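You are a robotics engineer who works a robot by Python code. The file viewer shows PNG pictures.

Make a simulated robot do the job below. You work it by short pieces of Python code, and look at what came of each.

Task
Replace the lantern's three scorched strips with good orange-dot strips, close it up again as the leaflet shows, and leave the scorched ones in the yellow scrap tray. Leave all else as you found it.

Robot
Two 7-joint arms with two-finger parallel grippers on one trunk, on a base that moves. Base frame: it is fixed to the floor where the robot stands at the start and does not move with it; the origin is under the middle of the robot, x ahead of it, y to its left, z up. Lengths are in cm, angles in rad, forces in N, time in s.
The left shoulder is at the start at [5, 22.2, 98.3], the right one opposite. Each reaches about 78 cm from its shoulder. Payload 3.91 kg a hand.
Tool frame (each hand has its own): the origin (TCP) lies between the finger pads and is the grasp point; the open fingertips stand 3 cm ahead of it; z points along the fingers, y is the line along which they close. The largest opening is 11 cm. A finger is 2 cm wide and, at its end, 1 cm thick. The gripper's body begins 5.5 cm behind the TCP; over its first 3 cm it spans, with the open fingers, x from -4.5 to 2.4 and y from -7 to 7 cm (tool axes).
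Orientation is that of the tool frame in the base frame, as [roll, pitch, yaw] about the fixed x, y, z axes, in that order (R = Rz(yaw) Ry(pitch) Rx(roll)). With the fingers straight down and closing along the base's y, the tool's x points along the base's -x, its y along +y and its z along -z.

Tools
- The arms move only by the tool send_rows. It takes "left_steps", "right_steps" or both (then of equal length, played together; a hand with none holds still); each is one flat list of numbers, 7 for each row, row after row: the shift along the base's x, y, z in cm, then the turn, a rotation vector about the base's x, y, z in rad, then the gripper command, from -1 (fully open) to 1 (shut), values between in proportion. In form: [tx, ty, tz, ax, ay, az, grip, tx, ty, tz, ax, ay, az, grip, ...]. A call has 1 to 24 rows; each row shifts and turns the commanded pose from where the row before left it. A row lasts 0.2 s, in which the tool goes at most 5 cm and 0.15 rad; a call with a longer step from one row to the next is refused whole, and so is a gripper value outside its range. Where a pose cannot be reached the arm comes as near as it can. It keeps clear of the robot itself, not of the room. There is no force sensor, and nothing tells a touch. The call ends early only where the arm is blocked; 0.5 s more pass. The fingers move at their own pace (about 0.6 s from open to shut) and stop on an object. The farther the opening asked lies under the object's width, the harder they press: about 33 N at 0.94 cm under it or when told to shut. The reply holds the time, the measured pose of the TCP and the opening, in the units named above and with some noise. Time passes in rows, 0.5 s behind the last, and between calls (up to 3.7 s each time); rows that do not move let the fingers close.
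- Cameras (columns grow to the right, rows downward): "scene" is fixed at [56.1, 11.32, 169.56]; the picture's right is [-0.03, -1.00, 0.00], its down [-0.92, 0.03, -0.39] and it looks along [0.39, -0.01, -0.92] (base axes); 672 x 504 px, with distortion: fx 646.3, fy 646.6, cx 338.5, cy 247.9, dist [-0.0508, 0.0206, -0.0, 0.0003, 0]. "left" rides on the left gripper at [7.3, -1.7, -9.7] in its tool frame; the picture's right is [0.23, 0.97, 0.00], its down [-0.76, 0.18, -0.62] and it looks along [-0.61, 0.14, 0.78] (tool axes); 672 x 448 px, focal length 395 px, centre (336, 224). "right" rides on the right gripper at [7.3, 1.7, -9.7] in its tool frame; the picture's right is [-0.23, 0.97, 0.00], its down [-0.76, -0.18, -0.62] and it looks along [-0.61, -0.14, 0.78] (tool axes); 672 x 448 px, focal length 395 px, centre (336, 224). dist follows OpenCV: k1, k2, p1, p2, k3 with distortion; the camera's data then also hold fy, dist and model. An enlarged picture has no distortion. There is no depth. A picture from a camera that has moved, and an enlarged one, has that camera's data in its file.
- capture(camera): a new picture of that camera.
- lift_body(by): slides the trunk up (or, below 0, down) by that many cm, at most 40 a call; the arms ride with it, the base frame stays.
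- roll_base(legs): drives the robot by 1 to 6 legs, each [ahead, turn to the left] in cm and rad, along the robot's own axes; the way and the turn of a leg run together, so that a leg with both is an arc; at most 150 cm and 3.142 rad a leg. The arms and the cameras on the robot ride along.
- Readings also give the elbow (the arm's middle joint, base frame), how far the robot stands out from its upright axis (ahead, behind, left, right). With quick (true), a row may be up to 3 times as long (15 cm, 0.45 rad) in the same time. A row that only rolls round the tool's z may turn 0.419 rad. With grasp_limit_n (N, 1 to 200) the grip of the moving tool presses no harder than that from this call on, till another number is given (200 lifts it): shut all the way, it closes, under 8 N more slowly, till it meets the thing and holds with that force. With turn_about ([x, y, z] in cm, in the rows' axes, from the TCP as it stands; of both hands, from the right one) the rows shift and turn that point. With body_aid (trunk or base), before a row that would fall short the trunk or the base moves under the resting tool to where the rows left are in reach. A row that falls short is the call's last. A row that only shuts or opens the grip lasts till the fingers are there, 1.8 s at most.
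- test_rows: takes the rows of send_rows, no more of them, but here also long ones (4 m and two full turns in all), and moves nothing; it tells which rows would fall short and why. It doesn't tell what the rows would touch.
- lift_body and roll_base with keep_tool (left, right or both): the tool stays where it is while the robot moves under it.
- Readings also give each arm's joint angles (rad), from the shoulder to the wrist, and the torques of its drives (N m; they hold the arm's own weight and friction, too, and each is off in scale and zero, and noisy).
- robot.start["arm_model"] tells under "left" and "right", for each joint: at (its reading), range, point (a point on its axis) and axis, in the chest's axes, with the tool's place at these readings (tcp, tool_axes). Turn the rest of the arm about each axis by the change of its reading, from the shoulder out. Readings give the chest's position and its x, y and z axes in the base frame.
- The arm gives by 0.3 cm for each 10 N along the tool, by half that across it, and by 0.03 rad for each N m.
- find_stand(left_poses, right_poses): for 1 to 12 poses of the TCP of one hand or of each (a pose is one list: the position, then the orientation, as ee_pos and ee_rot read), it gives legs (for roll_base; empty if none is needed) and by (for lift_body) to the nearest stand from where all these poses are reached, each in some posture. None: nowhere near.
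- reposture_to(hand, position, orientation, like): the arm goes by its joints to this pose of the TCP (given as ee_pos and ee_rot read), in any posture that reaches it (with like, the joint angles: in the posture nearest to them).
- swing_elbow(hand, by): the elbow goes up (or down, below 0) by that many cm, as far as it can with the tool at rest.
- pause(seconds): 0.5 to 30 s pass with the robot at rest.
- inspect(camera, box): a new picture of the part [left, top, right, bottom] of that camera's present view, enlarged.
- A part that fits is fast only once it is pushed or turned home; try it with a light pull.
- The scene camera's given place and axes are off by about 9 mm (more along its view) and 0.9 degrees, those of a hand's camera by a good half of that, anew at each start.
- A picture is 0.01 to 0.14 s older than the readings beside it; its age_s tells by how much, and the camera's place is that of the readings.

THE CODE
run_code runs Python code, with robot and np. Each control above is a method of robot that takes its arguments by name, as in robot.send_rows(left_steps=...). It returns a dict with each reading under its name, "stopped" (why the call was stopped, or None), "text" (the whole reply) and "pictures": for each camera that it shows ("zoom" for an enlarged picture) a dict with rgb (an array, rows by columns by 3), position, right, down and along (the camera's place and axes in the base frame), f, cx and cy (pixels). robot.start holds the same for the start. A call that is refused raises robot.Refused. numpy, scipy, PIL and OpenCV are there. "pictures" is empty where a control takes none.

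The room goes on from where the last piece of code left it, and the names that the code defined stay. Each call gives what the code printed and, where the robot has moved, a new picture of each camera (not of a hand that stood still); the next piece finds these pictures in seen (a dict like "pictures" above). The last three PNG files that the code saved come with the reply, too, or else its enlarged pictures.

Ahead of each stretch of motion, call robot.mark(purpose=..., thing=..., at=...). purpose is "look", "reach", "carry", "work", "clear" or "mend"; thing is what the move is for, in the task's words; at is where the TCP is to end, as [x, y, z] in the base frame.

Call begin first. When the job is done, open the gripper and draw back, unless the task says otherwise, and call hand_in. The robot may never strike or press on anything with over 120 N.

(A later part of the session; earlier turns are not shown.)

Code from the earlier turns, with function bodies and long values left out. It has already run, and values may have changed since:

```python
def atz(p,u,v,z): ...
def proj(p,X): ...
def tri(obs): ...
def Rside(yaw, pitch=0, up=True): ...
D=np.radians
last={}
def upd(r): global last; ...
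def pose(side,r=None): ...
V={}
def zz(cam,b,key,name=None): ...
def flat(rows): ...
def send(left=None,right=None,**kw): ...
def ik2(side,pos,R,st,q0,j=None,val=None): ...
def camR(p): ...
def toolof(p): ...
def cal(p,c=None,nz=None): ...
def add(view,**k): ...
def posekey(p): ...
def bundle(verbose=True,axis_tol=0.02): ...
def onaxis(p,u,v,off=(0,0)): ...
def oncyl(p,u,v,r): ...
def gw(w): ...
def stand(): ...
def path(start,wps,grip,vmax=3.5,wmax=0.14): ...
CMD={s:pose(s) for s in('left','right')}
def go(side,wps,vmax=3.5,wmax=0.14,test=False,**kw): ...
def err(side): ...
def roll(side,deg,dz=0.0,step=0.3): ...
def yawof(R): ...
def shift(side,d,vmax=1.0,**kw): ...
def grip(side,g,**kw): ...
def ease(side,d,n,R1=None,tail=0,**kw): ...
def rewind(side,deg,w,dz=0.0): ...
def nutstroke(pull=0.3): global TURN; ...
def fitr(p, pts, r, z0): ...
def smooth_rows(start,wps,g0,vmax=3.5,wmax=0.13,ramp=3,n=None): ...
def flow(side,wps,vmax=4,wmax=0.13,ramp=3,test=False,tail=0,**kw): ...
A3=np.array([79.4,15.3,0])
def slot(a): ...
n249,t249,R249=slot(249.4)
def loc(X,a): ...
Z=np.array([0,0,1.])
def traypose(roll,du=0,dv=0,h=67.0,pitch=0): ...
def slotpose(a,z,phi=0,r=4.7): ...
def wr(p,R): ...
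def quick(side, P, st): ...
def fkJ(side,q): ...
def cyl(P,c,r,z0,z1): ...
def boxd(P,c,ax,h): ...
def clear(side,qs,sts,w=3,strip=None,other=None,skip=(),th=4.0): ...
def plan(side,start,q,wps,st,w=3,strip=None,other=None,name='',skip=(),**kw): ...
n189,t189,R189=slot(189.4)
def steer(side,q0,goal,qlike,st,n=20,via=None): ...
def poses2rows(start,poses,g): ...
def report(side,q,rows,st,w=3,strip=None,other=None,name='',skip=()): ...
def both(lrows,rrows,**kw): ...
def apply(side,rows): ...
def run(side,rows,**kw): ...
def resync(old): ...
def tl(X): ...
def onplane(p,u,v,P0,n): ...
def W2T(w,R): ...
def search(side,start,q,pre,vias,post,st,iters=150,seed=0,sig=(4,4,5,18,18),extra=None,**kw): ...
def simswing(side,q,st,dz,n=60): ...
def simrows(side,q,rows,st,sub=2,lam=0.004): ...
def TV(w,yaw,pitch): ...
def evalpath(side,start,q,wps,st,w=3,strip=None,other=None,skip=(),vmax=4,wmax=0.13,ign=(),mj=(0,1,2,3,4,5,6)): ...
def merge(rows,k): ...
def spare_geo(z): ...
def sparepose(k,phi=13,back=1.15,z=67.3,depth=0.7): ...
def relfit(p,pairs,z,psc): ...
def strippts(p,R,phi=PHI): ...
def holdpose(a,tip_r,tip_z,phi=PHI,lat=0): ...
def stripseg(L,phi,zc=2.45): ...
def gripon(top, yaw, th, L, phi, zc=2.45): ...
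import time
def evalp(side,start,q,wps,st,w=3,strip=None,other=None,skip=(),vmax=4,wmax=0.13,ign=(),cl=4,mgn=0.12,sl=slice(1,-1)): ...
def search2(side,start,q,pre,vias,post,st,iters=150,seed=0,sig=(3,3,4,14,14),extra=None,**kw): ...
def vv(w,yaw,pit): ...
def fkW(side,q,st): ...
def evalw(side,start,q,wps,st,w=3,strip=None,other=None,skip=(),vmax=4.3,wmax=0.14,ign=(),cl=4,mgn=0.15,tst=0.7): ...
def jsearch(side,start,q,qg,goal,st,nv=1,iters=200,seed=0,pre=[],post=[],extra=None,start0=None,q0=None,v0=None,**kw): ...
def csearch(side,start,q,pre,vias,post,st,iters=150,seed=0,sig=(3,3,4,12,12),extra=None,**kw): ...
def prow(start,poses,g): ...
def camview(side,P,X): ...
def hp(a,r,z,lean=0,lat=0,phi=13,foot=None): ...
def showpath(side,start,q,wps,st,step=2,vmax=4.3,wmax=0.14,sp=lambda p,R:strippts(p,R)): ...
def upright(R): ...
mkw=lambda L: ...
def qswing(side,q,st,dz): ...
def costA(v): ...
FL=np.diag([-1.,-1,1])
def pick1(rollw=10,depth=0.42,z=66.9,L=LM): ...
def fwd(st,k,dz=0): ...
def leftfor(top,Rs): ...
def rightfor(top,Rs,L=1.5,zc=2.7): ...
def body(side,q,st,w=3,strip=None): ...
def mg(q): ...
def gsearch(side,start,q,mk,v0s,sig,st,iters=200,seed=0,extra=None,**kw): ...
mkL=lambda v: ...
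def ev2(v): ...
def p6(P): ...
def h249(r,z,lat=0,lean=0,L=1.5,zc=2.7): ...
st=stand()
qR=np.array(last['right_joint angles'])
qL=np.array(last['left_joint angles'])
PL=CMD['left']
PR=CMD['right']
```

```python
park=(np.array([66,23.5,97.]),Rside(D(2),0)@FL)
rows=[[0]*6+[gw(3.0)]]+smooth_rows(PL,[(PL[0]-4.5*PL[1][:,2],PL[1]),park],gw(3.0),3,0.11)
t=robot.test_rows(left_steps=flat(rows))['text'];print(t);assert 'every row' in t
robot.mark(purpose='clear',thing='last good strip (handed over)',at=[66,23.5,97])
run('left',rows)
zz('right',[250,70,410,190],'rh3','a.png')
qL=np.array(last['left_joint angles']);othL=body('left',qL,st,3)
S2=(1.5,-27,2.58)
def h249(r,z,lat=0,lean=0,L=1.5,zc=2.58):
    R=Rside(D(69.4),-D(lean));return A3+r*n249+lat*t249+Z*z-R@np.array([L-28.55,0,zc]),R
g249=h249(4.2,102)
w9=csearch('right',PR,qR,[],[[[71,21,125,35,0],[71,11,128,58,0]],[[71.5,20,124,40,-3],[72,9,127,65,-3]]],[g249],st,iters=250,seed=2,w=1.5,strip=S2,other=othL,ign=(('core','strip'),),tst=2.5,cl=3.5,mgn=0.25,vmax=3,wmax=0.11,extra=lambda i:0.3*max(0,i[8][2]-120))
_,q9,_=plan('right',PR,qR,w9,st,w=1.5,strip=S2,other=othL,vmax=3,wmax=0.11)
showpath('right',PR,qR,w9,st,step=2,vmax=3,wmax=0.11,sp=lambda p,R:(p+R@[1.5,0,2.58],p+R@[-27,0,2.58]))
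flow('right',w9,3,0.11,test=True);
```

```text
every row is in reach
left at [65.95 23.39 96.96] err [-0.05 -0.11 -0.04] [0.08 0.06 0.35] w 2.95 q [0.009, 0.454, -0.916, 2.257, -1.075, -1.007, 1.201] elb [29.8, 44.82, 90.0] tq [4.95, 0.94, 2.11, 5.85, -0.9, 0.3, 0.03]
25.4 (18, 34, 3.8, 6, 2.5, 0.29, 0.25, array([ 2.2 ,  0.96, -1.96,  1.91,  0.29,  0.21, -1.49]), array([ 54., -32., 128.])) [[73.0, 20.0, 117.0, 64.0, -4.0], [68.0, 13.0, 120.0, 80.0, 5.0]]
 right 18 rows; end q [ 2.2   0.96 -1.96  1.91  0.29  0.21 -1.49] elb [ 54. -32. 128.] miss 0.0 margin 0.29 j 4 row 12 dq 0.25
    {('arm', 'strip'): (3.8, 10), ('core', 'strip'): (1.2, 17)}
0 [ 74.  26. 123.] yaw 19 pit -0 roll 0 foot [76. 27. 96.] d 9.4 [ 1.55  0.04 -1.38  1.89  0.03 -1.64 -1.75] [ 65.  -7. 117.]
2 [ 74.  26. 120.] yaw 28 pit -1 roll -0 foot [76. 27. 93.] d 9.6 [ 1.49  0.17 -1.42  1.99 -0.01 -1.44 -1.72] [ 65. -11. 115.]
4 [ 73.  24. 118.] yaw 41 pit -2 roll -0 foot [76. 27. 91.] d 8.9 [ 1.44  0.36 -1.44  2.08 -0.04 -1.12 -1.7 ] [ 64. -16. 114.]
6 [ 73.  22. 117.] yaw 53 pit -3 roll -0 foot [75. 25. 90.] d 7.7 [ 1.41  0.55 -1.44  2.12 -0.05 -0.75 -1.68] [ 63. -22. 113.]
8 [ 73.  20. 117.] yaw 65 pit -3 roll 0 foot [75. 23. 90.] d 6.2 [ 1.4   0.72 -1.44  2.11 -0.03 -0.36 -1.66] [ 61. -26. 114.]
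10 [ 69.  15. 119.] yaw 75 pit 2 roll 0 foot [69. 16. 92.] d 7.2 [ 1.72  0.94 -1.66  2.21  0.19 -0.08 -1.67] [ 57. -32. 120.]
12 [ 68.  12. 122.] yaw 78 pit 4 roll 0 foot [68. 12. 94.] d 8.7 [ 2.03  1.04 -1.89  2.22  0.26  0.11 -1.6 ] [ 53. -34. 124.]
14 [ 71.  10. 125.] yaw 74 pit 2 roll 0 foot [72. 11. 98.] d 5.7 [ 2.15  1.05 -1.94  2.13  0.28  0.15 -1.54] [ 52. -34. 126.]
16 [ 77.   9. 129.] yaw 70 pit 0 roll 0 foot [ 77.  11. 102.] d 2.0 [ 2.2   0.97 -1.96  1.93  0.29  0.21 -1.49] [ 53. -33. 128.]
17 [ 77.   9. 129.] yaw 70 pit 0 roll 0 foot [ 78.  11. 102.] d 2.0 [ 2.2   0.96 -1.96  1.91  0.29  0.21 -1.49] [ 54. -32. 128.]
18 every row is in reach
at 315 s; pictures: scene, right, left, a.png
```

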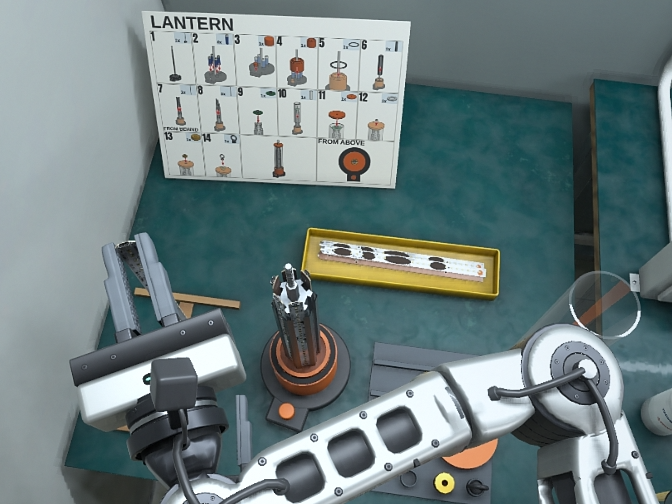

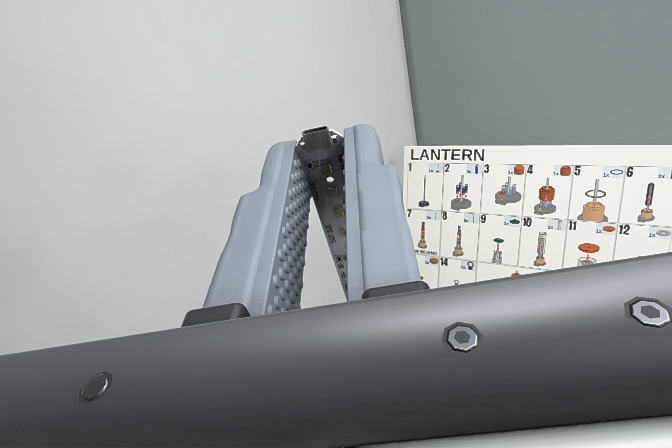

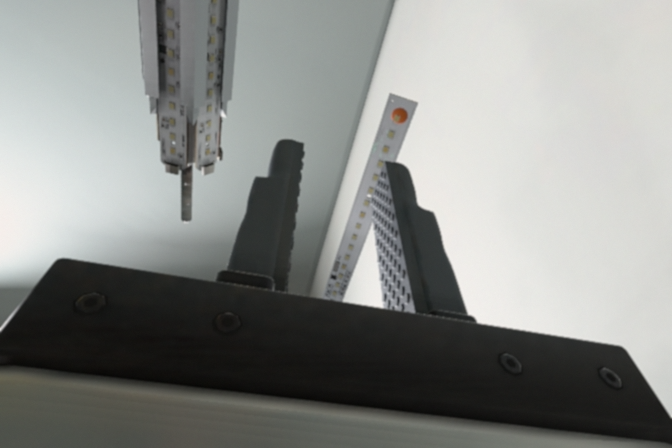

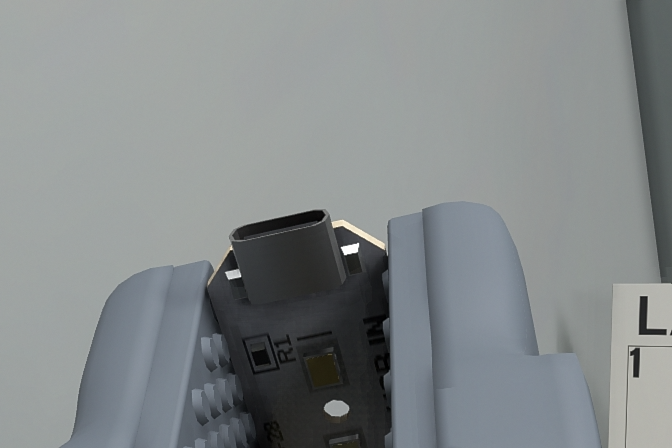

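```python
w9=mkw([(72,20,124.5,40,0),(70.8,12,127.5,60,0)])+[g249]
_,q9,_=plan('right',PR,qR,w9,st,w=1.5,strip=S2,other=othL,vmax=2.8,wmax=0.1)
showpath('right',PR,qR,w9,st,step=1,vmax=2.8,wmax=0.1,sp=lambda p,R:(p+R@[1.5,0,2.58],p+R@[-27,0,2.58]))
flow('right',w9,2.8,0.1,test=True)
plan('right',g249,q9,[h249(2,101),h249(2,77.5)],st,w=1.5,skip=('core',));
```

```text
right 13 rows; end q [ 0.76  0.89 -0.23  1.99  1.44 -0.68 -3.  ] elb [ 53. -32. 105.] miss 21.9 margin 0.0 j 7 row 10 dq 1.0
    {('core', 'strip'): (2.3, 10)}
0 [ 74.  26. 123.] yaw 19 pit 0 roll 0 foot [76. 27. 96.] d 9.3 [ 1.56  0.05 -1.38  1.9   0.03 -1.64 -1.76] [ 65.  -7. 117.]
1 [ 73.  25. 123.] yaw 22 pit 0 roll 0 foot [76. 26. 96.] d 8.8 [ 1.55  0.1  -1.36  1.96  0.05 -1.59 -1.77] [ 65.  -9. 117.]
2 [ 73.  24. 123.] yaw 27 pit 0 roll 0 foot [75. 25. 96.] d 7.8 [ 1.54  0.2  -1.34  2.04  0.09 -1.49 -1.79] [ 65. -11. 117.]
3 [ 73.  22. 124.] yaw 33 pit 0 roll 0 foot [75. 24. 97.] d 6.8 [ 1.53  0.31 -1.3   2.12  0.15 -1.38 -1.81] [ 65. -15. 117.]
4 [ 72.  21. 124.] yaw 38 pit 0 roll 0 foot [74. 22. 97.] d 5.8 [ 1.52  0.43 -1.26  2.19  0.22 -1.24 -1.84] [ 64. -18. 117.]
5 [ 72.  19. 125.] yaw 44 pit 0 roll 0 foot [74. 20. 98.] d 4.9 [ 1.52  0.55 -1.23  2.24  0.32 -1.08 -1.89] [ 63. -22. 117.]
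6 [ 71.  16. 126.] yaw 49 pit 0 roll 0 foot [73. 18. 99.] d 4.1 [ 1.53  0.69 -1.19  2.27  0.45 -0.9  -1.94] [ 61. -26. 117.]
7 [ 71.  14. 127.] yaw 55 pit 0 roll 0 foot [ 73.  16. 100.] d 4.1 [ 1.56  0.84 -1.18  2.28  0.61 -0.7  -2.03] [ 59. -29. 118.]
8 [ 71.  12. 127.] yaw 60 pit 0 roll 0 foot [ 72.  14. 100.] d 4.5 [ 1.62  0.95 -1.22  2.25  0.83 -0.5  -2.18] [ 57. -32. 119.]
9 [ 72.  11. 128.] yaw 64 pit 0 roll 0 foot [ 73.  13. 101.] d 3.9 [ 1.73  1.02 -1.35  2.18  1.11 -0.32 -2.42] [ 55. -33. 121.]
10 [ 76.   8. 129.] yaw 64 pit -1 roll -0 foot [ 77.  10. 102.] d 3.1 [ 1.62  1.04 -1.23  2.05  1.63 -0.32 -3.  ] [ 55. -34. 119.]
11 [ 79.   1. 128.] yaw 56 pit -4 roll -7 foot [ 79.   7. 102.] d 5.5 [ 1.56  1.18 -1.23  2.02  1.7  -0.23 -3.  ] [ 52. -36. 118.]
12 [ 81.  -4. 125.] yaw 50 pit -4 roll -14 foot [79.  4. 99.] d 8.6 [ 0.76  0.89 -0.23  1.99  1.44 -0.68 -3.  ] [ 53. -32. 105.]
12 [ 81.  -4. 125.] yaw 50 pit -4 roll -14 foot [79.  4. 99.] d 8.6 [ 0.76  0.89 -0.23  1.99  1.44 -0.68 -3.  ] [ 53. -32. 105.]
13 every row is in reach
 right 11 rows; end q [ 1.02  1.12 -1.49  1.81  1.2   0.41 -2.87] elb [ 51. -35. 110.] miss 0.0 margin 0.0 j 7 row 3 dq 0.55
    {('tube', 'wrist'): (1.4, 10), ('tube', 'fore'): (3.4, 10), ('tube', 'body'): (3.7, 10)}
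at 315 s; pictures: scene
```

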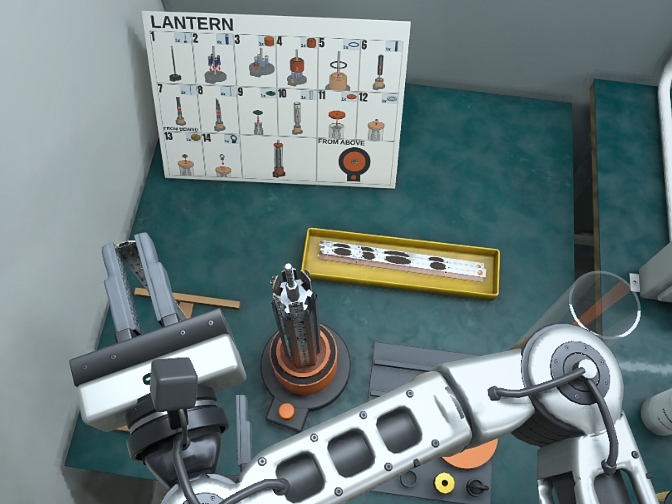

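```python
t0=time.time();c9=[]
mkR=lambda v:[(np.array([a[0],a[1],max(a[2],122.3)]),Rside(D(a[3]),D(a[4]))) for a in v]+[g249]
for sd,v0 in enumerate([[[73,21,122.5,55,-5],[69,13,124,76,-3]],[[71,21,123,50,-8],[68,11,126,72,-8]]]):
    w_=gsearch('right',PR,qR,mkR,[v0],(2,2,2,8,5),st,iters=250,seed=sd,w=1.5,strip=S2,other=othL,ign=(('core','strip'),),tst=2.5,cl=3.5,mgn=0.25,vmax=3,wmax=0.11,extra=lambda i:20*(i[7][5]<0.1)+5*max(0,abs(i[7][4])-0.4))
    c9.append(w_);showpath('right',PR,qR,w_,st,step=2,vmax=3,wmax=0.11,sp=lambda p,R:(p+R@[1.5,0,2.58],p+R@[-27,0,2.58]))
    _,q9,_=plan('right',PR,qR,w_,st,w=1.5,strip=S2,other=othL,vmax=3,wmax=0.11)
    plan('right',g249,q9,[h249(2,101),h249(2,77.5)],st,w=1.5,skip=('core',));print(time.time()-t0)
```

```text
22.1 (18, 27, 4.6, 6, 2.5, 0.34, 0.26, array([ 2.24,  0.95, -2.01,  1.91,  0.41,  0.22, -1.59]), array([ 53., -32., 128.])) [[74.0, 24.0, 122.0, 60.0, -12.0], [68.0, 13.0, 124.0, 79.0, 7.0]]
0 [ 74.  26. 123.] yaw 19 pit -0 roll -0 foot [76. 27. 96.] d 9.4 [ 1.55  0.04 -1.38  1.89  0.03 -1.64 -1.75] [ 65.  -7. 117.]
2 [ 74.  26. 122.] yaw 28 pit -3 roll -1 foot [77. 28. 96.] d 10.1 [ 1.52  0.16 -1.39  1.96 -0.   -1.42 -1.73] [ 65. -10. 116.]
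4 [ 74.  26. 122.] yaw 40 pit -6 roll -1 foot [78. 29. 96.] d 10.9 [ 1.48  0.3  -1.39  2.01 -0.04 -1.11 -1.7 ] [ 65. -15. 115.]
6 [ 74.  25. 122.] yaw 52 pit -10 roll -1 foot [79. 30. 96.] d 11.5 [ 1.43  0.44 -1.37  2.01 -0.11 -0.77 -1.65] [ 64. -18. 114.]
8 [ 74.  23. 122.] yaw 63 pit -9 roll 0 foot [78. 29. 96.] d 10.5 [ 1.45  0.56 -1.37  2.   -0.07 -0.45 -1.62] [ 63. -22. 115.]
10 [ 71.  18. 123.] yaw 72 pit -1 roll 1 foot [72. 20. 96.] d 6.1 [ 1.76  0.81 -1.6   2.14  0.23 -0.2  -1.65] [ 59. -29. 121.]
12 [ 68.  13. 124.] yaw 80 pit 7 roll -0 foot [68. 12. 96.] d 8.6 [ 2.26  0.94 -2.06  2.15  0.38  0.17 -1.6 ] [ 53. -32. 129.]
14 [ 71.  10. 126.] yaw 74 pit 3 roll 0 foot [72. 11. 99.] d 5.8 [ 2.27  1.   -2.04  2.1   0.39  0.17 -1.6 ] [ 52. -33. 128.]
16 [ 77.   9. 129.] yaw 70 pit 0 roll 0 foot [ 77.  11. 102.] d 2.0 [ 2.24  0.96 -2.01  1.93  0.41  0.22 -1.59] [ 53. -32. 128.]
17 [ 77.   9. 129.] yaw 70 pit 0 roll 0 foot [ 78.  11. 102.] d 2.0 [ 2.24  0.95 -2.01  1.91  0.41  0.22 -1.59] [ 53. -32. 128.]
 right 18 rows; end q [ 2.24  0.95 -2.01  1.91  0.41  0.22 -1.59] elb [ 53. -32. 128.] miss 0.0 margin 0.34 j 4 row 11 dq 0.26
    {('core', 'strip'): (1.2, 17)}
 right 11 rows; end q [ 1.09  0.9  -1.39  1.85  0.28  0.19 -2.2 ] elb [ 56. -31. 108.] miss 0.0 margin 0.57 j 4 row 5 dq 0.17
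    {}
7.823122501373291
20.2 (16, 28, 6, 6, 2.6, 0.27, 0.26, array([ 2.14,  0.97, -1.89,  1.91,  0.1 ,  0.21, -1.31]), array([ 54., -32., 127.])) [[72.0, 22.0, 121.0, 45.0, -12.0], [70.0, 8.0, 130.0, 82.0, -7.0]]
0 [ 74.  26. 123.] yaw 19 pit -0 roll -0 foot [76. 27. 96.] d 9.4 [ 1.55  0.04 -1.38  1.89  0.03 -1.64 -1.75] [ 65.  -7. 117.]
2 [ 73.  25. 122.] yaw 28 pit -4 roll -1 foot [77. 28. 96.] d 9.8 [ 1.52  0.17 -1.4   2.   -0.04 -1.46 -1.72] [ 65. -10. 116.]
4 [ 73.  24. 122.] yaw 39 pit -9 roll -0 foot [78. 28. 96.] d 9.6 [ 1.47  0.35 -1.42  2.11 -0.13 -1.18 -1.66] [ 65. -16. 115.]
6 [ 72.  21. 123.] yaw 50 pit -11 roll 0 foot [77. 27. 97.] d 8.2 [ 1.45  0.57 -1.4   2.19 -0.15 -0.85 -1.6 ] [ 63. -22. 115.]
8 [ 71.  15. 126.] yaw 63 pit -10 roll 1 foot [75. 21. 99.] d 4.4 [ 1.57  0.89 -1.37  2.24  0.05 -0.39 -1.57] [ 58. -30. 118.]
10 [ 70.   9. 129.] yaw 75 pit -8 roll 0 foot [ 72.  15. 102.] d 4.7 [ 1.85  1.11 -1.56  2.15  0.23  0.12 -1.55] [ 53. -35. 122.]
12 [ 71.   8. 130.] yaw 79 pit -5 roll -0 foot [ 72.  12. 103.] d 5.6 [ 2.02  1.11 -1.73  2.05  0.17  0.31 -1.41] [ 52. -35. 124.]
14 [ 77.   9. 129.] yaw 71 pit -0 roll -0 foot [ 78.  11. 102.] d 2.2 [ 2.14  0.99 -1.88  1.92  0.1   0.21 -1.32] [ 54. -33. 127.]
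15 [ 77.   9. 129.] yaw 70 pit 0 roll 0 foot [ 78.  11. 102.] d 2.0 [ 2.14  0.97 -1.89  1.91  0.1   0.21 -1.31] [ 54. -32. 127.]
 right 16 rows; end q [ 2.14  0.97 -1.89  1.91  0.1   0.21 -1.31] elb [ 54. -32. 127.] miss 0.0 margin 0.27 j 4 row 8 dq 0.26
    {('core', 'strip'): (1.2, 15)}
 right 11 rows; end q [ 1.    0.89 -1.28  1.85 -0.06  0.19 -1.9 ] elb [ 55. -31. 107.] miss 0.0 margin 0.57 j 4 row 5 dq 0.18
    {}
15.041096448898315
at 315 s; pictures: none, as the robot has not moved
```

```python
rows=smooth_rows(PR,c9[1],1,3,0.11);t=robot.test_rows(right_steps=flat(rows))['text'];print(t);assert 'every row' in t
robot.mark(purpose='carry',thing='last good orange-dot strip to the empty slot',at=[round(float(x),1) for x in g249[0]])
run('right',rows)
s=zz('scene',[280,255,350,325],'sf','a.png');l_=zz('left',[70,60,210,170],'lf','b.png')
p,R=pose('right');b_=p+R@[-27.05,0,2.5];print(loc(b_,249.4),proj(cal(s),b_),proj(cal(l_),b_))
```

```text
every row is in reach
right at [ 77.14   8.81 128.86] err [ 0.13 -0.14 -0.19] [-0.13 -0.09  0.35] w 1.51 q [2.129, 0.974, -1.874, 1.911, 0.065, 0.202, -1.288] elb [54.13, -32.25, 126.49] tq [9.04, -3.48, 4.08, -2.35, -0.03, -0.25, -0.05]
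[  4.41   0.21 101.81] [455.51409199 348.17495373] [197.9440356  255.80642149]
at 318 s; pictures: scene, right, left, a.png, b.png
```

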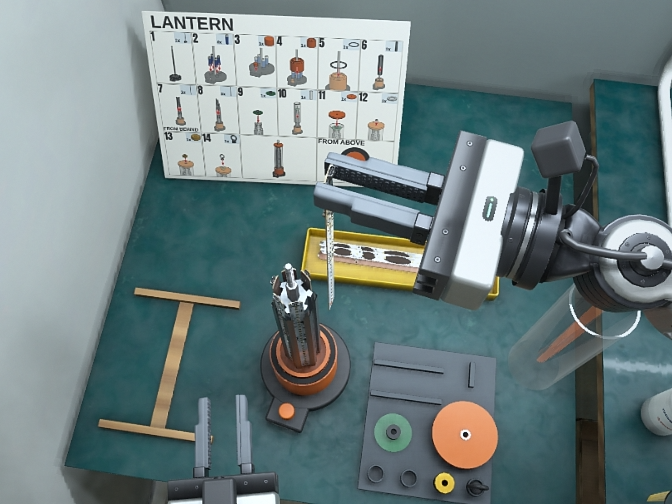

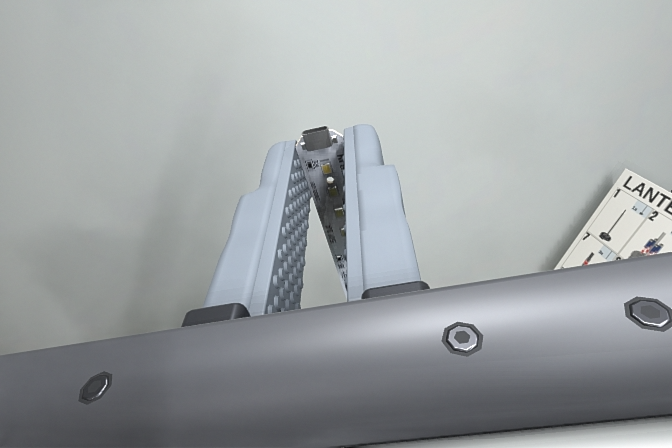

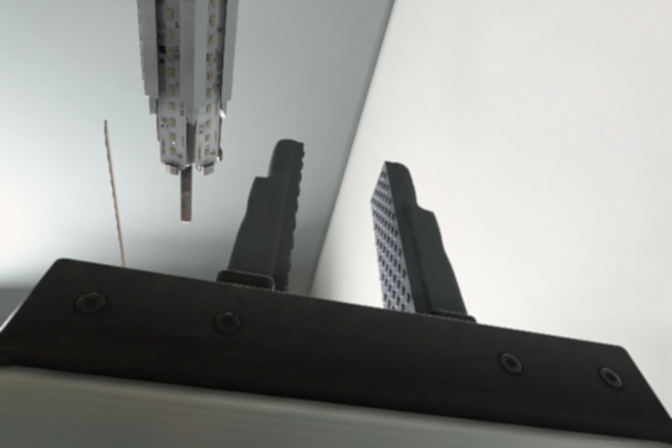

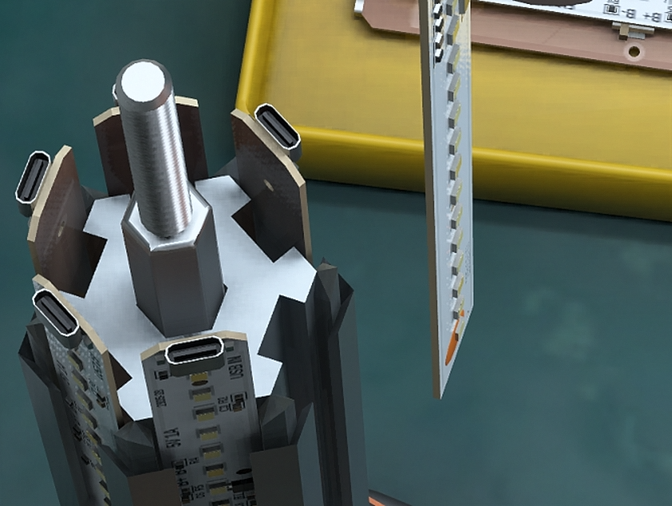

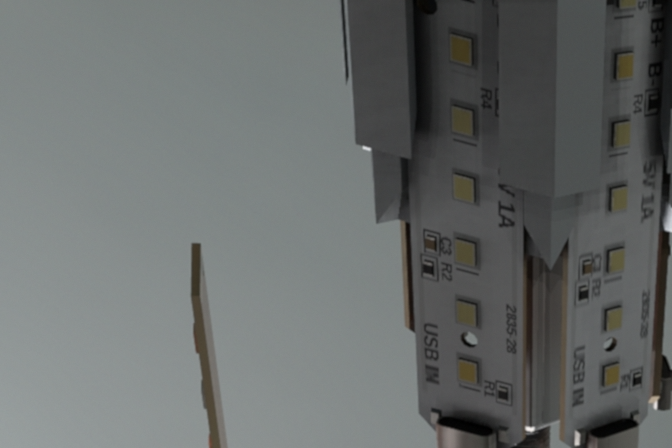

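```python
ps_=cal(V['sf']);pl_=cal(V['lf']);F=[]
for nm,a,b in [('near',(191,295),(440,399)),('far',(192,243),(473,306))]:
    X,er=tri([(pl_,*a),(ps_,*b)]);print(nm,loc(X,249.4),er,loc(atz(ps_,*b,101.85),249.4));F.append(X)
for nm,b in [('wall far',(305,303)),('wall farend',(317,272)),('wall near',(281,362)),('wall nearend',(270,394)),('notch far',(276,294)),('notch near',(257,353))]:
    print(nm,loc(atz(ps_,*b,100.67),249.4))
print(proj(pl_,A3+2.16*n189+104.08*Z),proj(pl_,atz(ps_,195,350,104.08)))
st_=zz('scene',[305,145,365,205],'stp','a.png')
```

```text
near [  4.49  -0.67 101.96] [0.02, 0.02] [  4.46  -0.64 101.85]
far [  4.49   0.89 101.95] [0.02, 0.02] [  4.46   0.92 101.85]
wall far [  1.84   0.53 100.67]
wall farend [  1.85   1.06 100.67]
wall near [  1.81  -0.5  100.67]
wall nearend [  1.82  -1.04 100.67]
notch far [  1.37   0.52 100.67]
notch near [  1.41  -0.48 100.67]
[465.32665235 465.1795187 ] [466.41925054 460.4805405 ]
at 318 s; pictures: a.png
```

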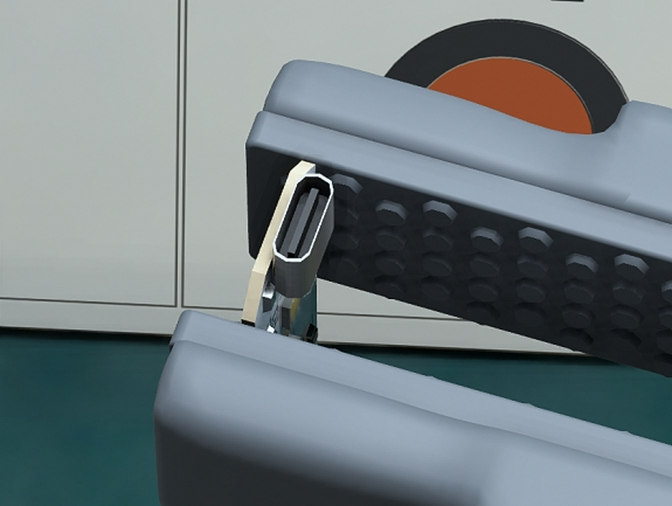

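```python
print('top',loc(atz(cal(V['stp']),303,218,130.45),249.4))
robot.mark(purpose='carry',thing='last good orange-dot strip into the slot',at=[77.8,11.0,104.8])
ease('right',-2.33*n249-0.10*t249-0.85*Z,6)
s=zz('scene',[288,275,330,317],'sf','a.png');l_=zz('left',[110,70,200,140],'lf','b.png');st_=zz('scene',[285,145,345,205],'stp','c.png')
```

```text
top [  4.47   0.28 130.45]
right at [ 77.89  11.13 128.15] err [ 0.15 -0.04 -0.05] [0.03 0.03 0.48] w 1.51 q [2.061, 0.911, -1.827, 1.887, 0.063, 0.155, -1.309] elb [55.51, -30.85, 126.33] tq [8.92, -2.26, 4.87, -1.74, 0.01, -0.23, -0.06]
at 320 s; pictures: scene, right, a.png, b.png, c.png
```

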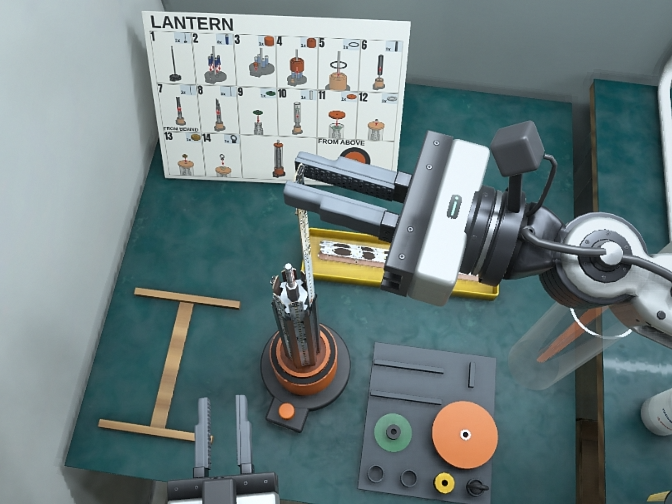

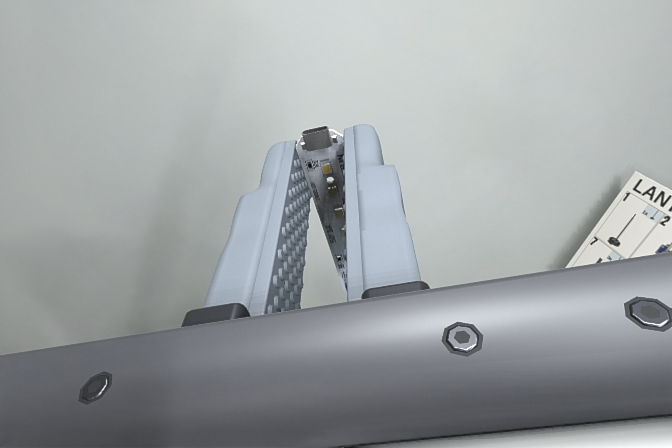

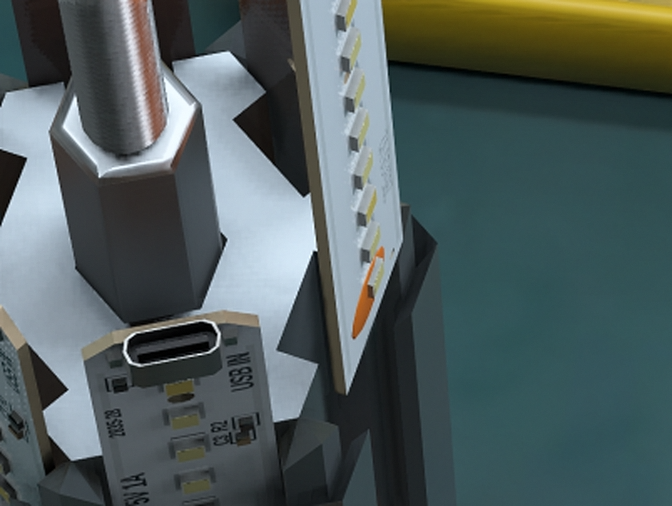

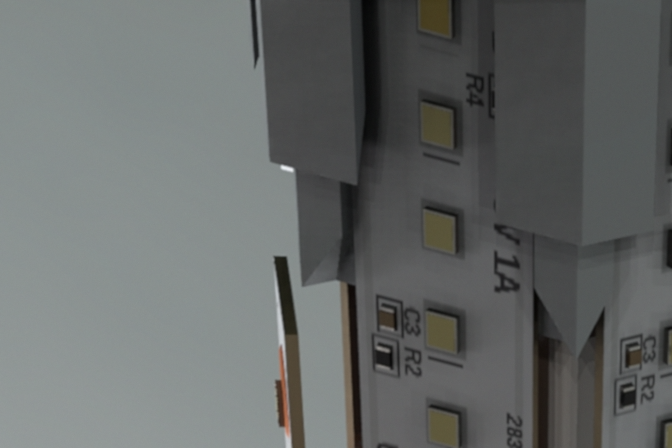

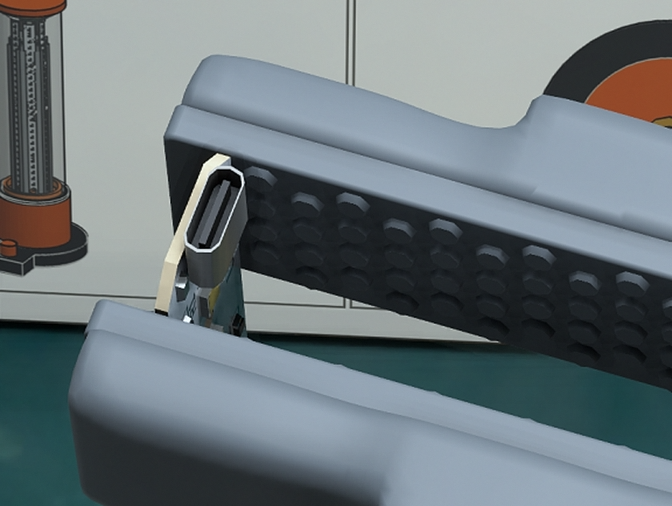

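```python
ps_=cal(V['sf']);pl_=cal(V['lf']);F=[]
for nm,a,b in [('near',(284,333),(345,395)),('far',(273,256),(403,238))]:
    X,er=tri([(pl_,*a),(ps_,*b)]);print(nm,loc(X,249.4),er);F.append(X)
zf=np.mean(F,axis=0)[2];print('top',loc(atz(cal(V['stp']),215,210,zf+28.55),249.4))
print('wall near',loc(atz(ps_,318,363,100.67),249.4),loc(atz(ps_,299,418,100.67),249.4))
```

```text
near [  2.25  -0.84 101.12] [0.02, 0.02]
far [  2.26   0.76 101.14] [0.02, 0.02]
top [  2.26   0.1  129.68]
wall near [  1.83  -0.49 100.67] [  1.84  -1.05 100.67]
at 320 s; pictures: none, as the robot has not moved
```

```python
run('right',[[*(-0.13*n249+0.05*t249-0.25*Z),0,0,0,1],[0,0,-0.45,0,0,0,1],[0,0,-0.6,0,0,0,1],[0,0,-0.7,0,0,0,1],[0,0,-0.7,0,0,0,1],[0,0,-0.4,0,0,0,1]])
s=zz('scene',[288,280,338,330],'sf','a.png');zz('right',[250,70,410,190],'rh4','b.png');l_=zz('left',[110,50,200,140],'lf','c.png')
```

```text
right at [ 77.89  11.22 125.03] err [ 0.06 -0.05 -0.07] [-0.02 -0.04  0.3 ] w 1.51 q [1.927, 0.929, -1.756, 1.916, 0.033, 0.126, -1.372] elb [56.23, -31.27, 123.79] tq [8.96, -1.13, 4.64, -1.57, -0.01, -0.05, -0.05]
at 321 s; pictures: scene, right, a.png, b.png, c.png
```

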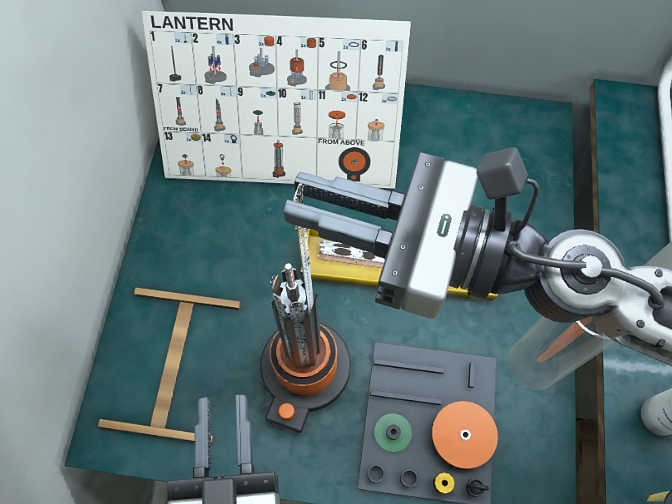

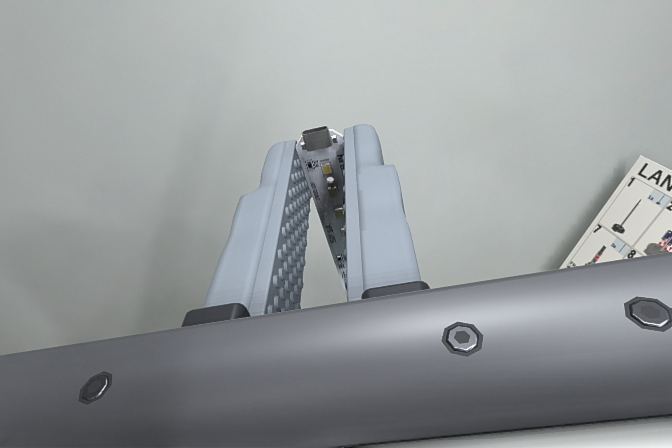

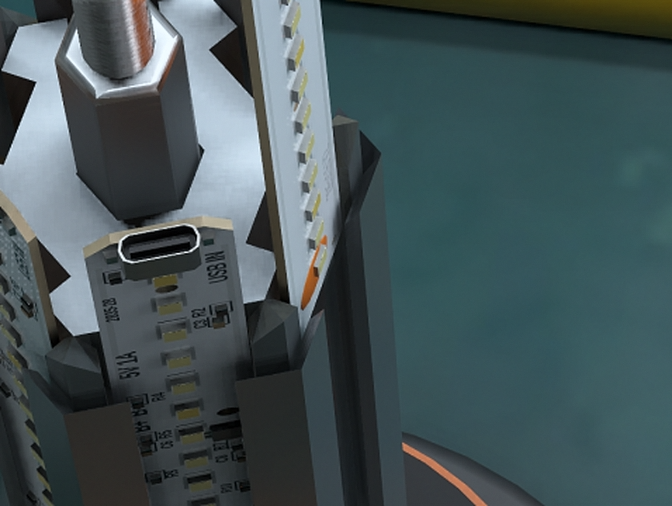

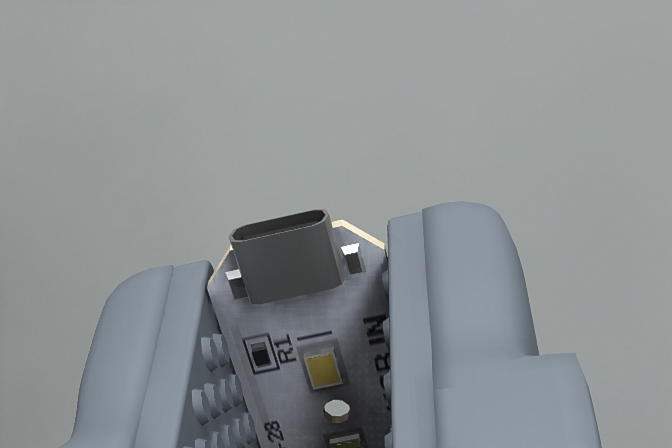

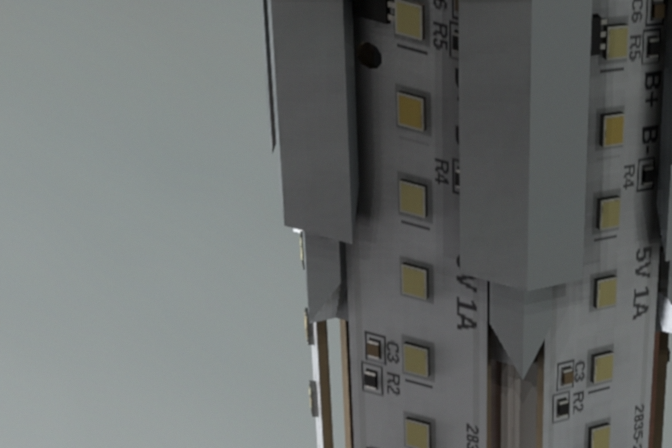

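```python
p,R=CMD['right'];dv=0.07*n249-0.12*t249+Z*(105.36-p[2]);qR=np.array(last['right_joint angles'])
s_=np.diff(0.5-0.5*np.cos(np.linspace(0,np.pi,17)));s_=0.5*s_+0.5/16
rows=[[*(dv*k),0,0,0,1] for k in s_];qs=report('right',qR,rows,st,w=1.5,skip=('core',));print(qs[:,4:].round(2)[::3].tolist())
t=robot.test_rows(right_steps=flat(rows))['text'];print(t);assert 'every row' in t
robot.mark(purpose='work',thing='last good strip (slide it down the slot)',at=[round(float(x),1) for x in p+dv])
run('right',rows)
s=zz('scene',[275,260,340,325],'sf','a.png');zz('right',[250,70,410,190],'rh4','b.png');l_=zz('left',[100,90,240,230],'lf','c.png')
```

```text
right 16 rows; end q [ 1.01  0.89 -1.27  1.87 -0.13  0.17 -1.82] elb [ 55. -31. 107.] miss 0.0 margin 0.56 j 4 row 6 dq 0.08 step 1.6 0.0
    {}
[[0.03, 0.12, -1.39], [0.0, 0.1, -1.46], [-0.04, 0.1, -1.56], [-0.08, 0.11, -1.67], [-0.11, 0.14, -1.76], [-0.13, 0.17, -1.82]]
every row is in reach
right at [ 77.67  11.38 105.26] err [-0.03  0.13 -0.1 ] [-0.1  -0.25  0.24] w 1.51 q [1.016, 0.894, -1.279, 1.871, -0.094, 0.164, -1.855] elb [55.36, -30.78, 107.32] tq [8.5, 1.88, 4.26, 3.06, 0.07, 0.65, 0.06]
at 325 s; pictures: scene, right, left, a.png, b.png, c.png
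```

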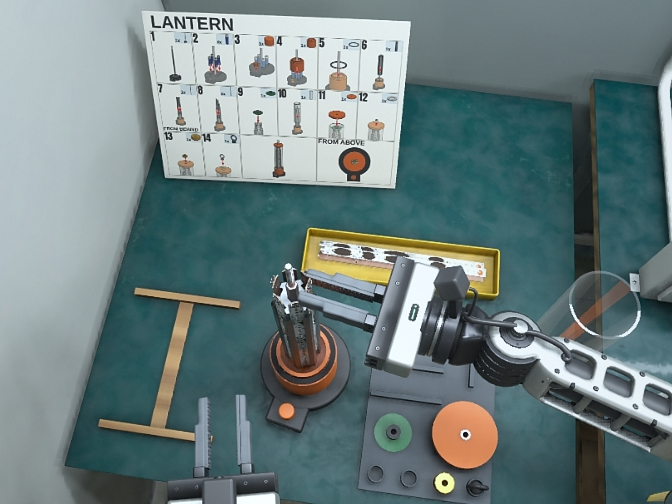

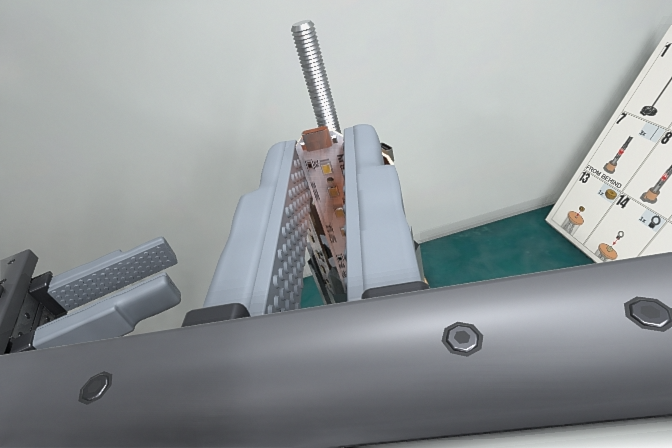

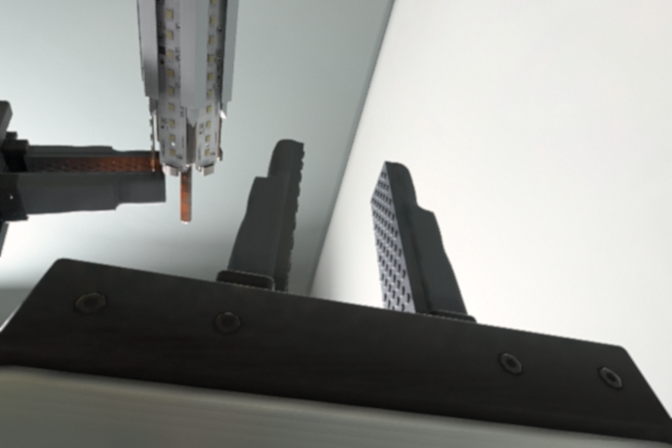

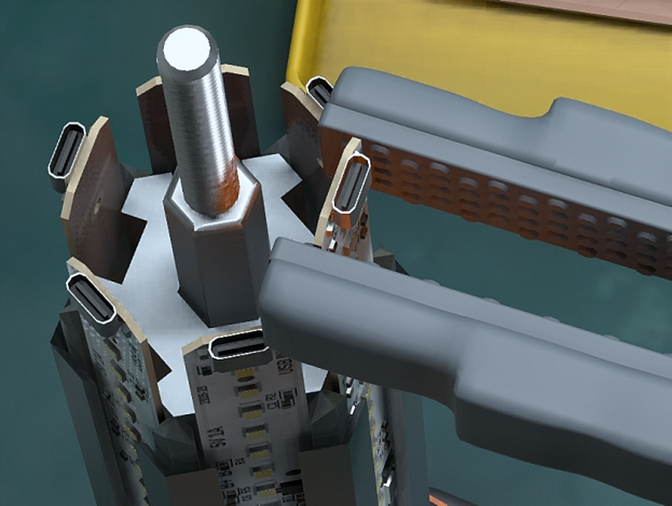

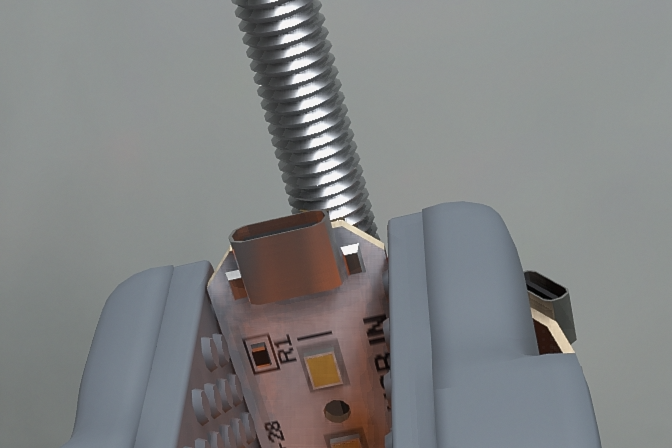

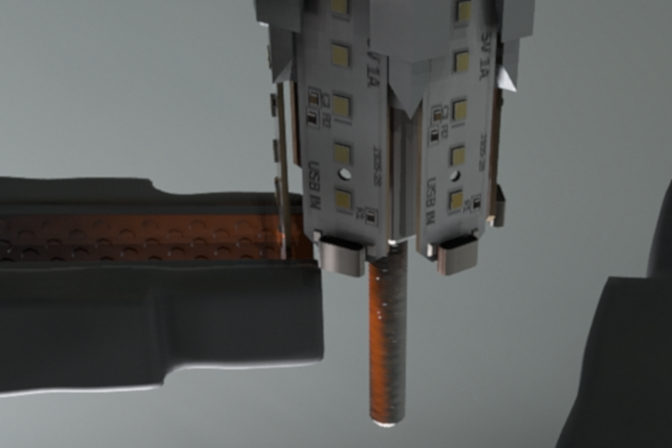

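```python
robot.mark(purpose='clear',thing='last good strip (let it slide home)',at=[77.7,11.3,105.4])
grip('right',gw(2.3))
s=zz('scene',[275,260,340,325],'sf','a.png');r_=zz('right',[270,130,430,270],'rh4','b.png');l_=zz('left',[130,110,240,200],'lf','c.png')
print(proj(cal(r_),A3+2.16*n249+104.08*Z))
```

```text
right at [ 77.66  11.4  105.26] err [-0.04  0.15 -0.1 ] [-0.15 -0.3   0.41] w 2.3 q [1.016, 0.892, -1.279, 1.869, -0.094, 0.164, -1.854] elb [55.36, -30.78, 107.32] tq [8.96, 3.31, 4.48, 2.43, 0.04, 0.3, -0.03]
[297.14172616 216.6940073 ]
at 326 s; pictures: scene, right, left, a.png, b.png, c.png
```

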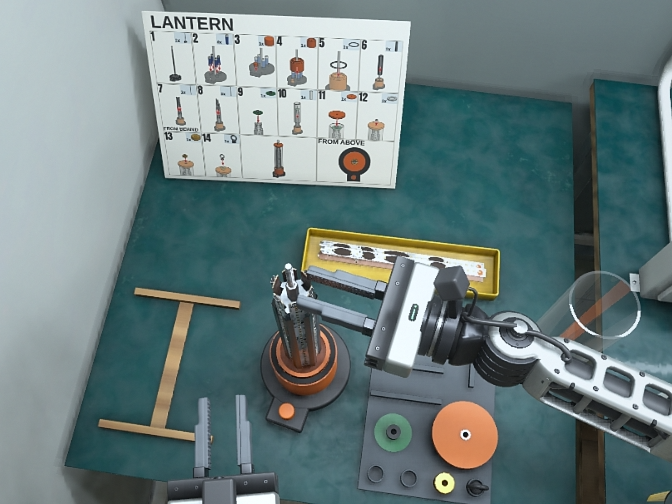

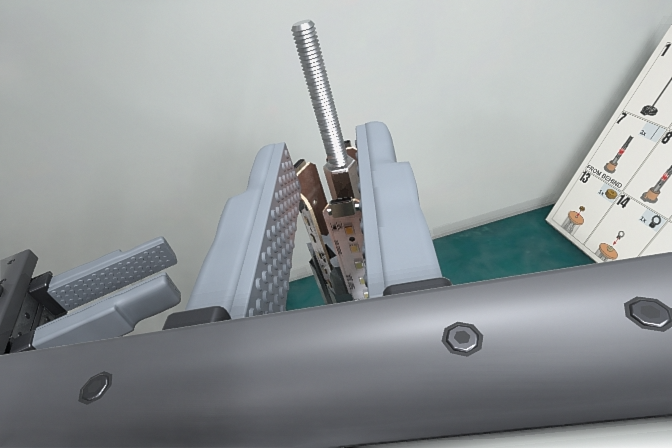

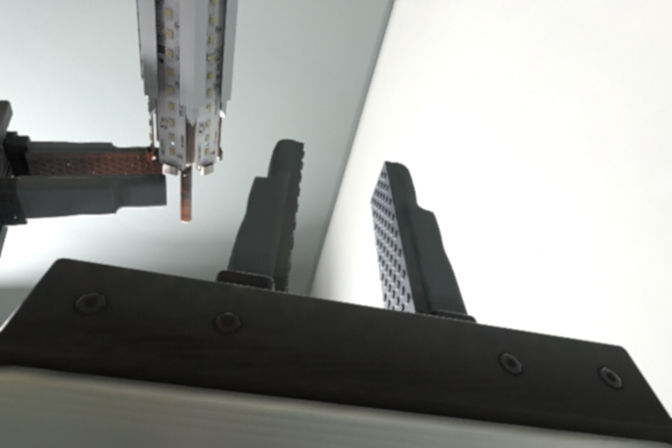

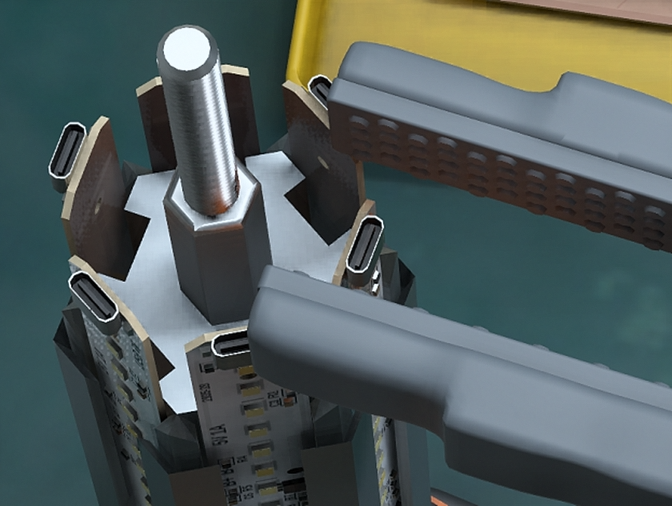

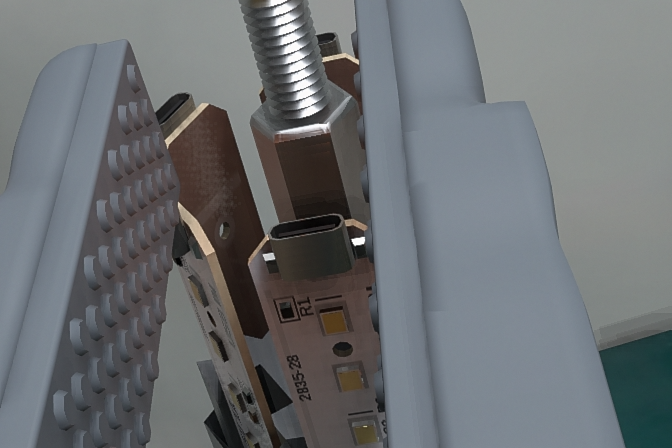

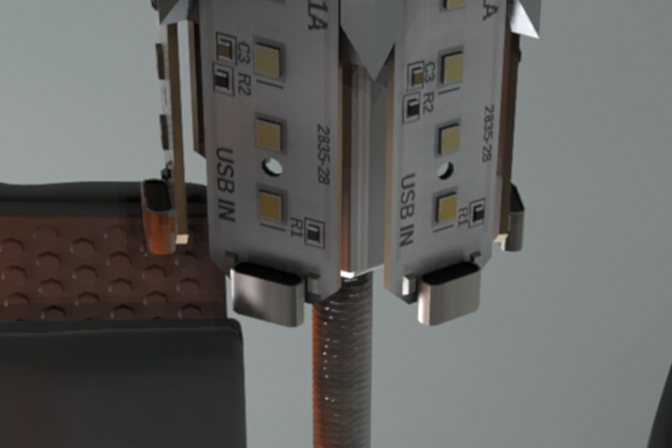

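```python
def ypr(P): 
    R=P[1];return P[0].round(2),'xdir %.1f'%np.degrees(np.arctan2(R[1,0],R[0,0])),'z',R[:,2].round(3)
for n in ['EYE_CMD','NUT_CMD','LID_CMD','BRD_CMD','TUBE_CMD','LID_ON','BRD_ON','TUBE_ON']: print(n,ypr(globals()[n]))
zz('scene',[145,85,325,190],'leaf','a.png');zz('scene',[280,85,410,190],'leaf2','b.png');zz('scene',[355,385,505,504],'parts','c.png')
print(list(V.keys()))
```

```text
EYE_CMD (array([59.54, -9.72, 71.58]), 'xdir 80.0', 'z', array([ 0.,  0., -1.]))
NUT_CMD (array([60.52, -4.78, 70.51]), 'xdir 80.0', 'z', array([ 0.,  0., -1.]))
LID_CMD (array([67.39, -8.76, 69.85]), 'xdir -10.0', 'z', array([ 0.,  0., -1.]))
BRD_CMD (array([68.23,  2.05, 69.65]), 'xdir 80.0', 'z', array([ 0.,  0., -1.]))
TUBE_CMD (array([ 78.2 , -21.75,  87.05]), 'xdir -0.0', 'z', array([ 0.99 , -0.139, -0.   ]))
LID_ON (array([ 79.35,  15.33, 108.2 ]), 'xdir 80.0', 'z', array([ 0.,  0., -1.]))
BRD_ON (array([ 79.35,  15.3 , 107.6 ]), 'xdir 80.0', 'z', array([ 0.,  0., -1.]))
TUBE_ON (array([79.27, 15.2 , 97.  ]), 'xdir 0.0', 'z', array([ 0.407,  0.914, -0.   ]))
['L1a', 'L1b', 'R1a', 'L1', 'R1', 'R2', 'tmp', 'L3', 'R3', 'L3a', 'L3b', 'R3a', 'ps', 'pb', 'pt', 'pl', 'pr', 'Smat', 'Sfr', 'Sfl', 'Rf1', 'Rf2', 'Lf1', 'Lf2', 'L3c', 'Stop', 'R4', 'R4a', 'R4b', 'L4a', 'L5a', 'L5b', 'S5', 'L6a', 'L6b', 'L7', 'L8', 'L9', 'R10', 'R11', 'R12', 'R13', 'S13', 'L14a', 'S14', 'L14b', 'L15', 'L16', 'L16a', 'L16b', 'R17', 'L17', 'R18', 'R19', 'R20', 'R21', 'R21b', 'L22a', 'R22', 'L22b', 'L23', 'R23', 'L23b', 'R24', 'R25', 'R26', 'R27', 'L27', 'L28', 'R28', 'L28b', 'L29', 'L29b', 'R29', 'R30', 'S30', 'R31', 'S31', 'L31', 'R32', 'R33', 'S33a', 'S33b', 'L33', 'L34', 'L34b', 'S35', 'S35b', 'S36', 'R37', 'S37', 'L37', 'R38', 'S38', 'S39', 'R39', 'L39', 'L40', 'S40', 'R40', 'S41', 'S42',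 'R42', 'R43', 'L44', 'S44', 'S44b', 'L45', 'S45', 'S46', 'L46', 'S47', 'R47', 'S47b', 'R48', 'S49', 'R50', 'Ssp_u', 'Ssp_d', 'L51', 'S51', 'R51', 'L52', 'L52b', 'L53', 'L53b', 'S54', 'S54b', 'R54', 'S55', 'R55', 'S56', 'S56b', 'L56', 'L57', 'R57', 'S57', 's1', 'r1', 'l1', 'l2', 'l3', 's2', 'l4', 's3', 'l5', 'rw', 'sw', 's189', 'r189', 's189b', 'r189c', 's189c', 'r189d', 'r189e', 's189d', 'r189f', 'ro', 'sf', 'rf', 'l6', 'st', 'rt', 'rf2', 'st2', 'l7', 's1all', 'l8', 'l9', 'r9', 'l10', 'l11', 's1u', 'tray', 'l12', 'rt2', 'rh', 'sh', 'rh2', 'l13', 'rh3', 'lf', 'stp', 'rh4', 'leaf', 'leaf2', 'parts']
at 326 s; pictures: a.png, b.png, c.png
```

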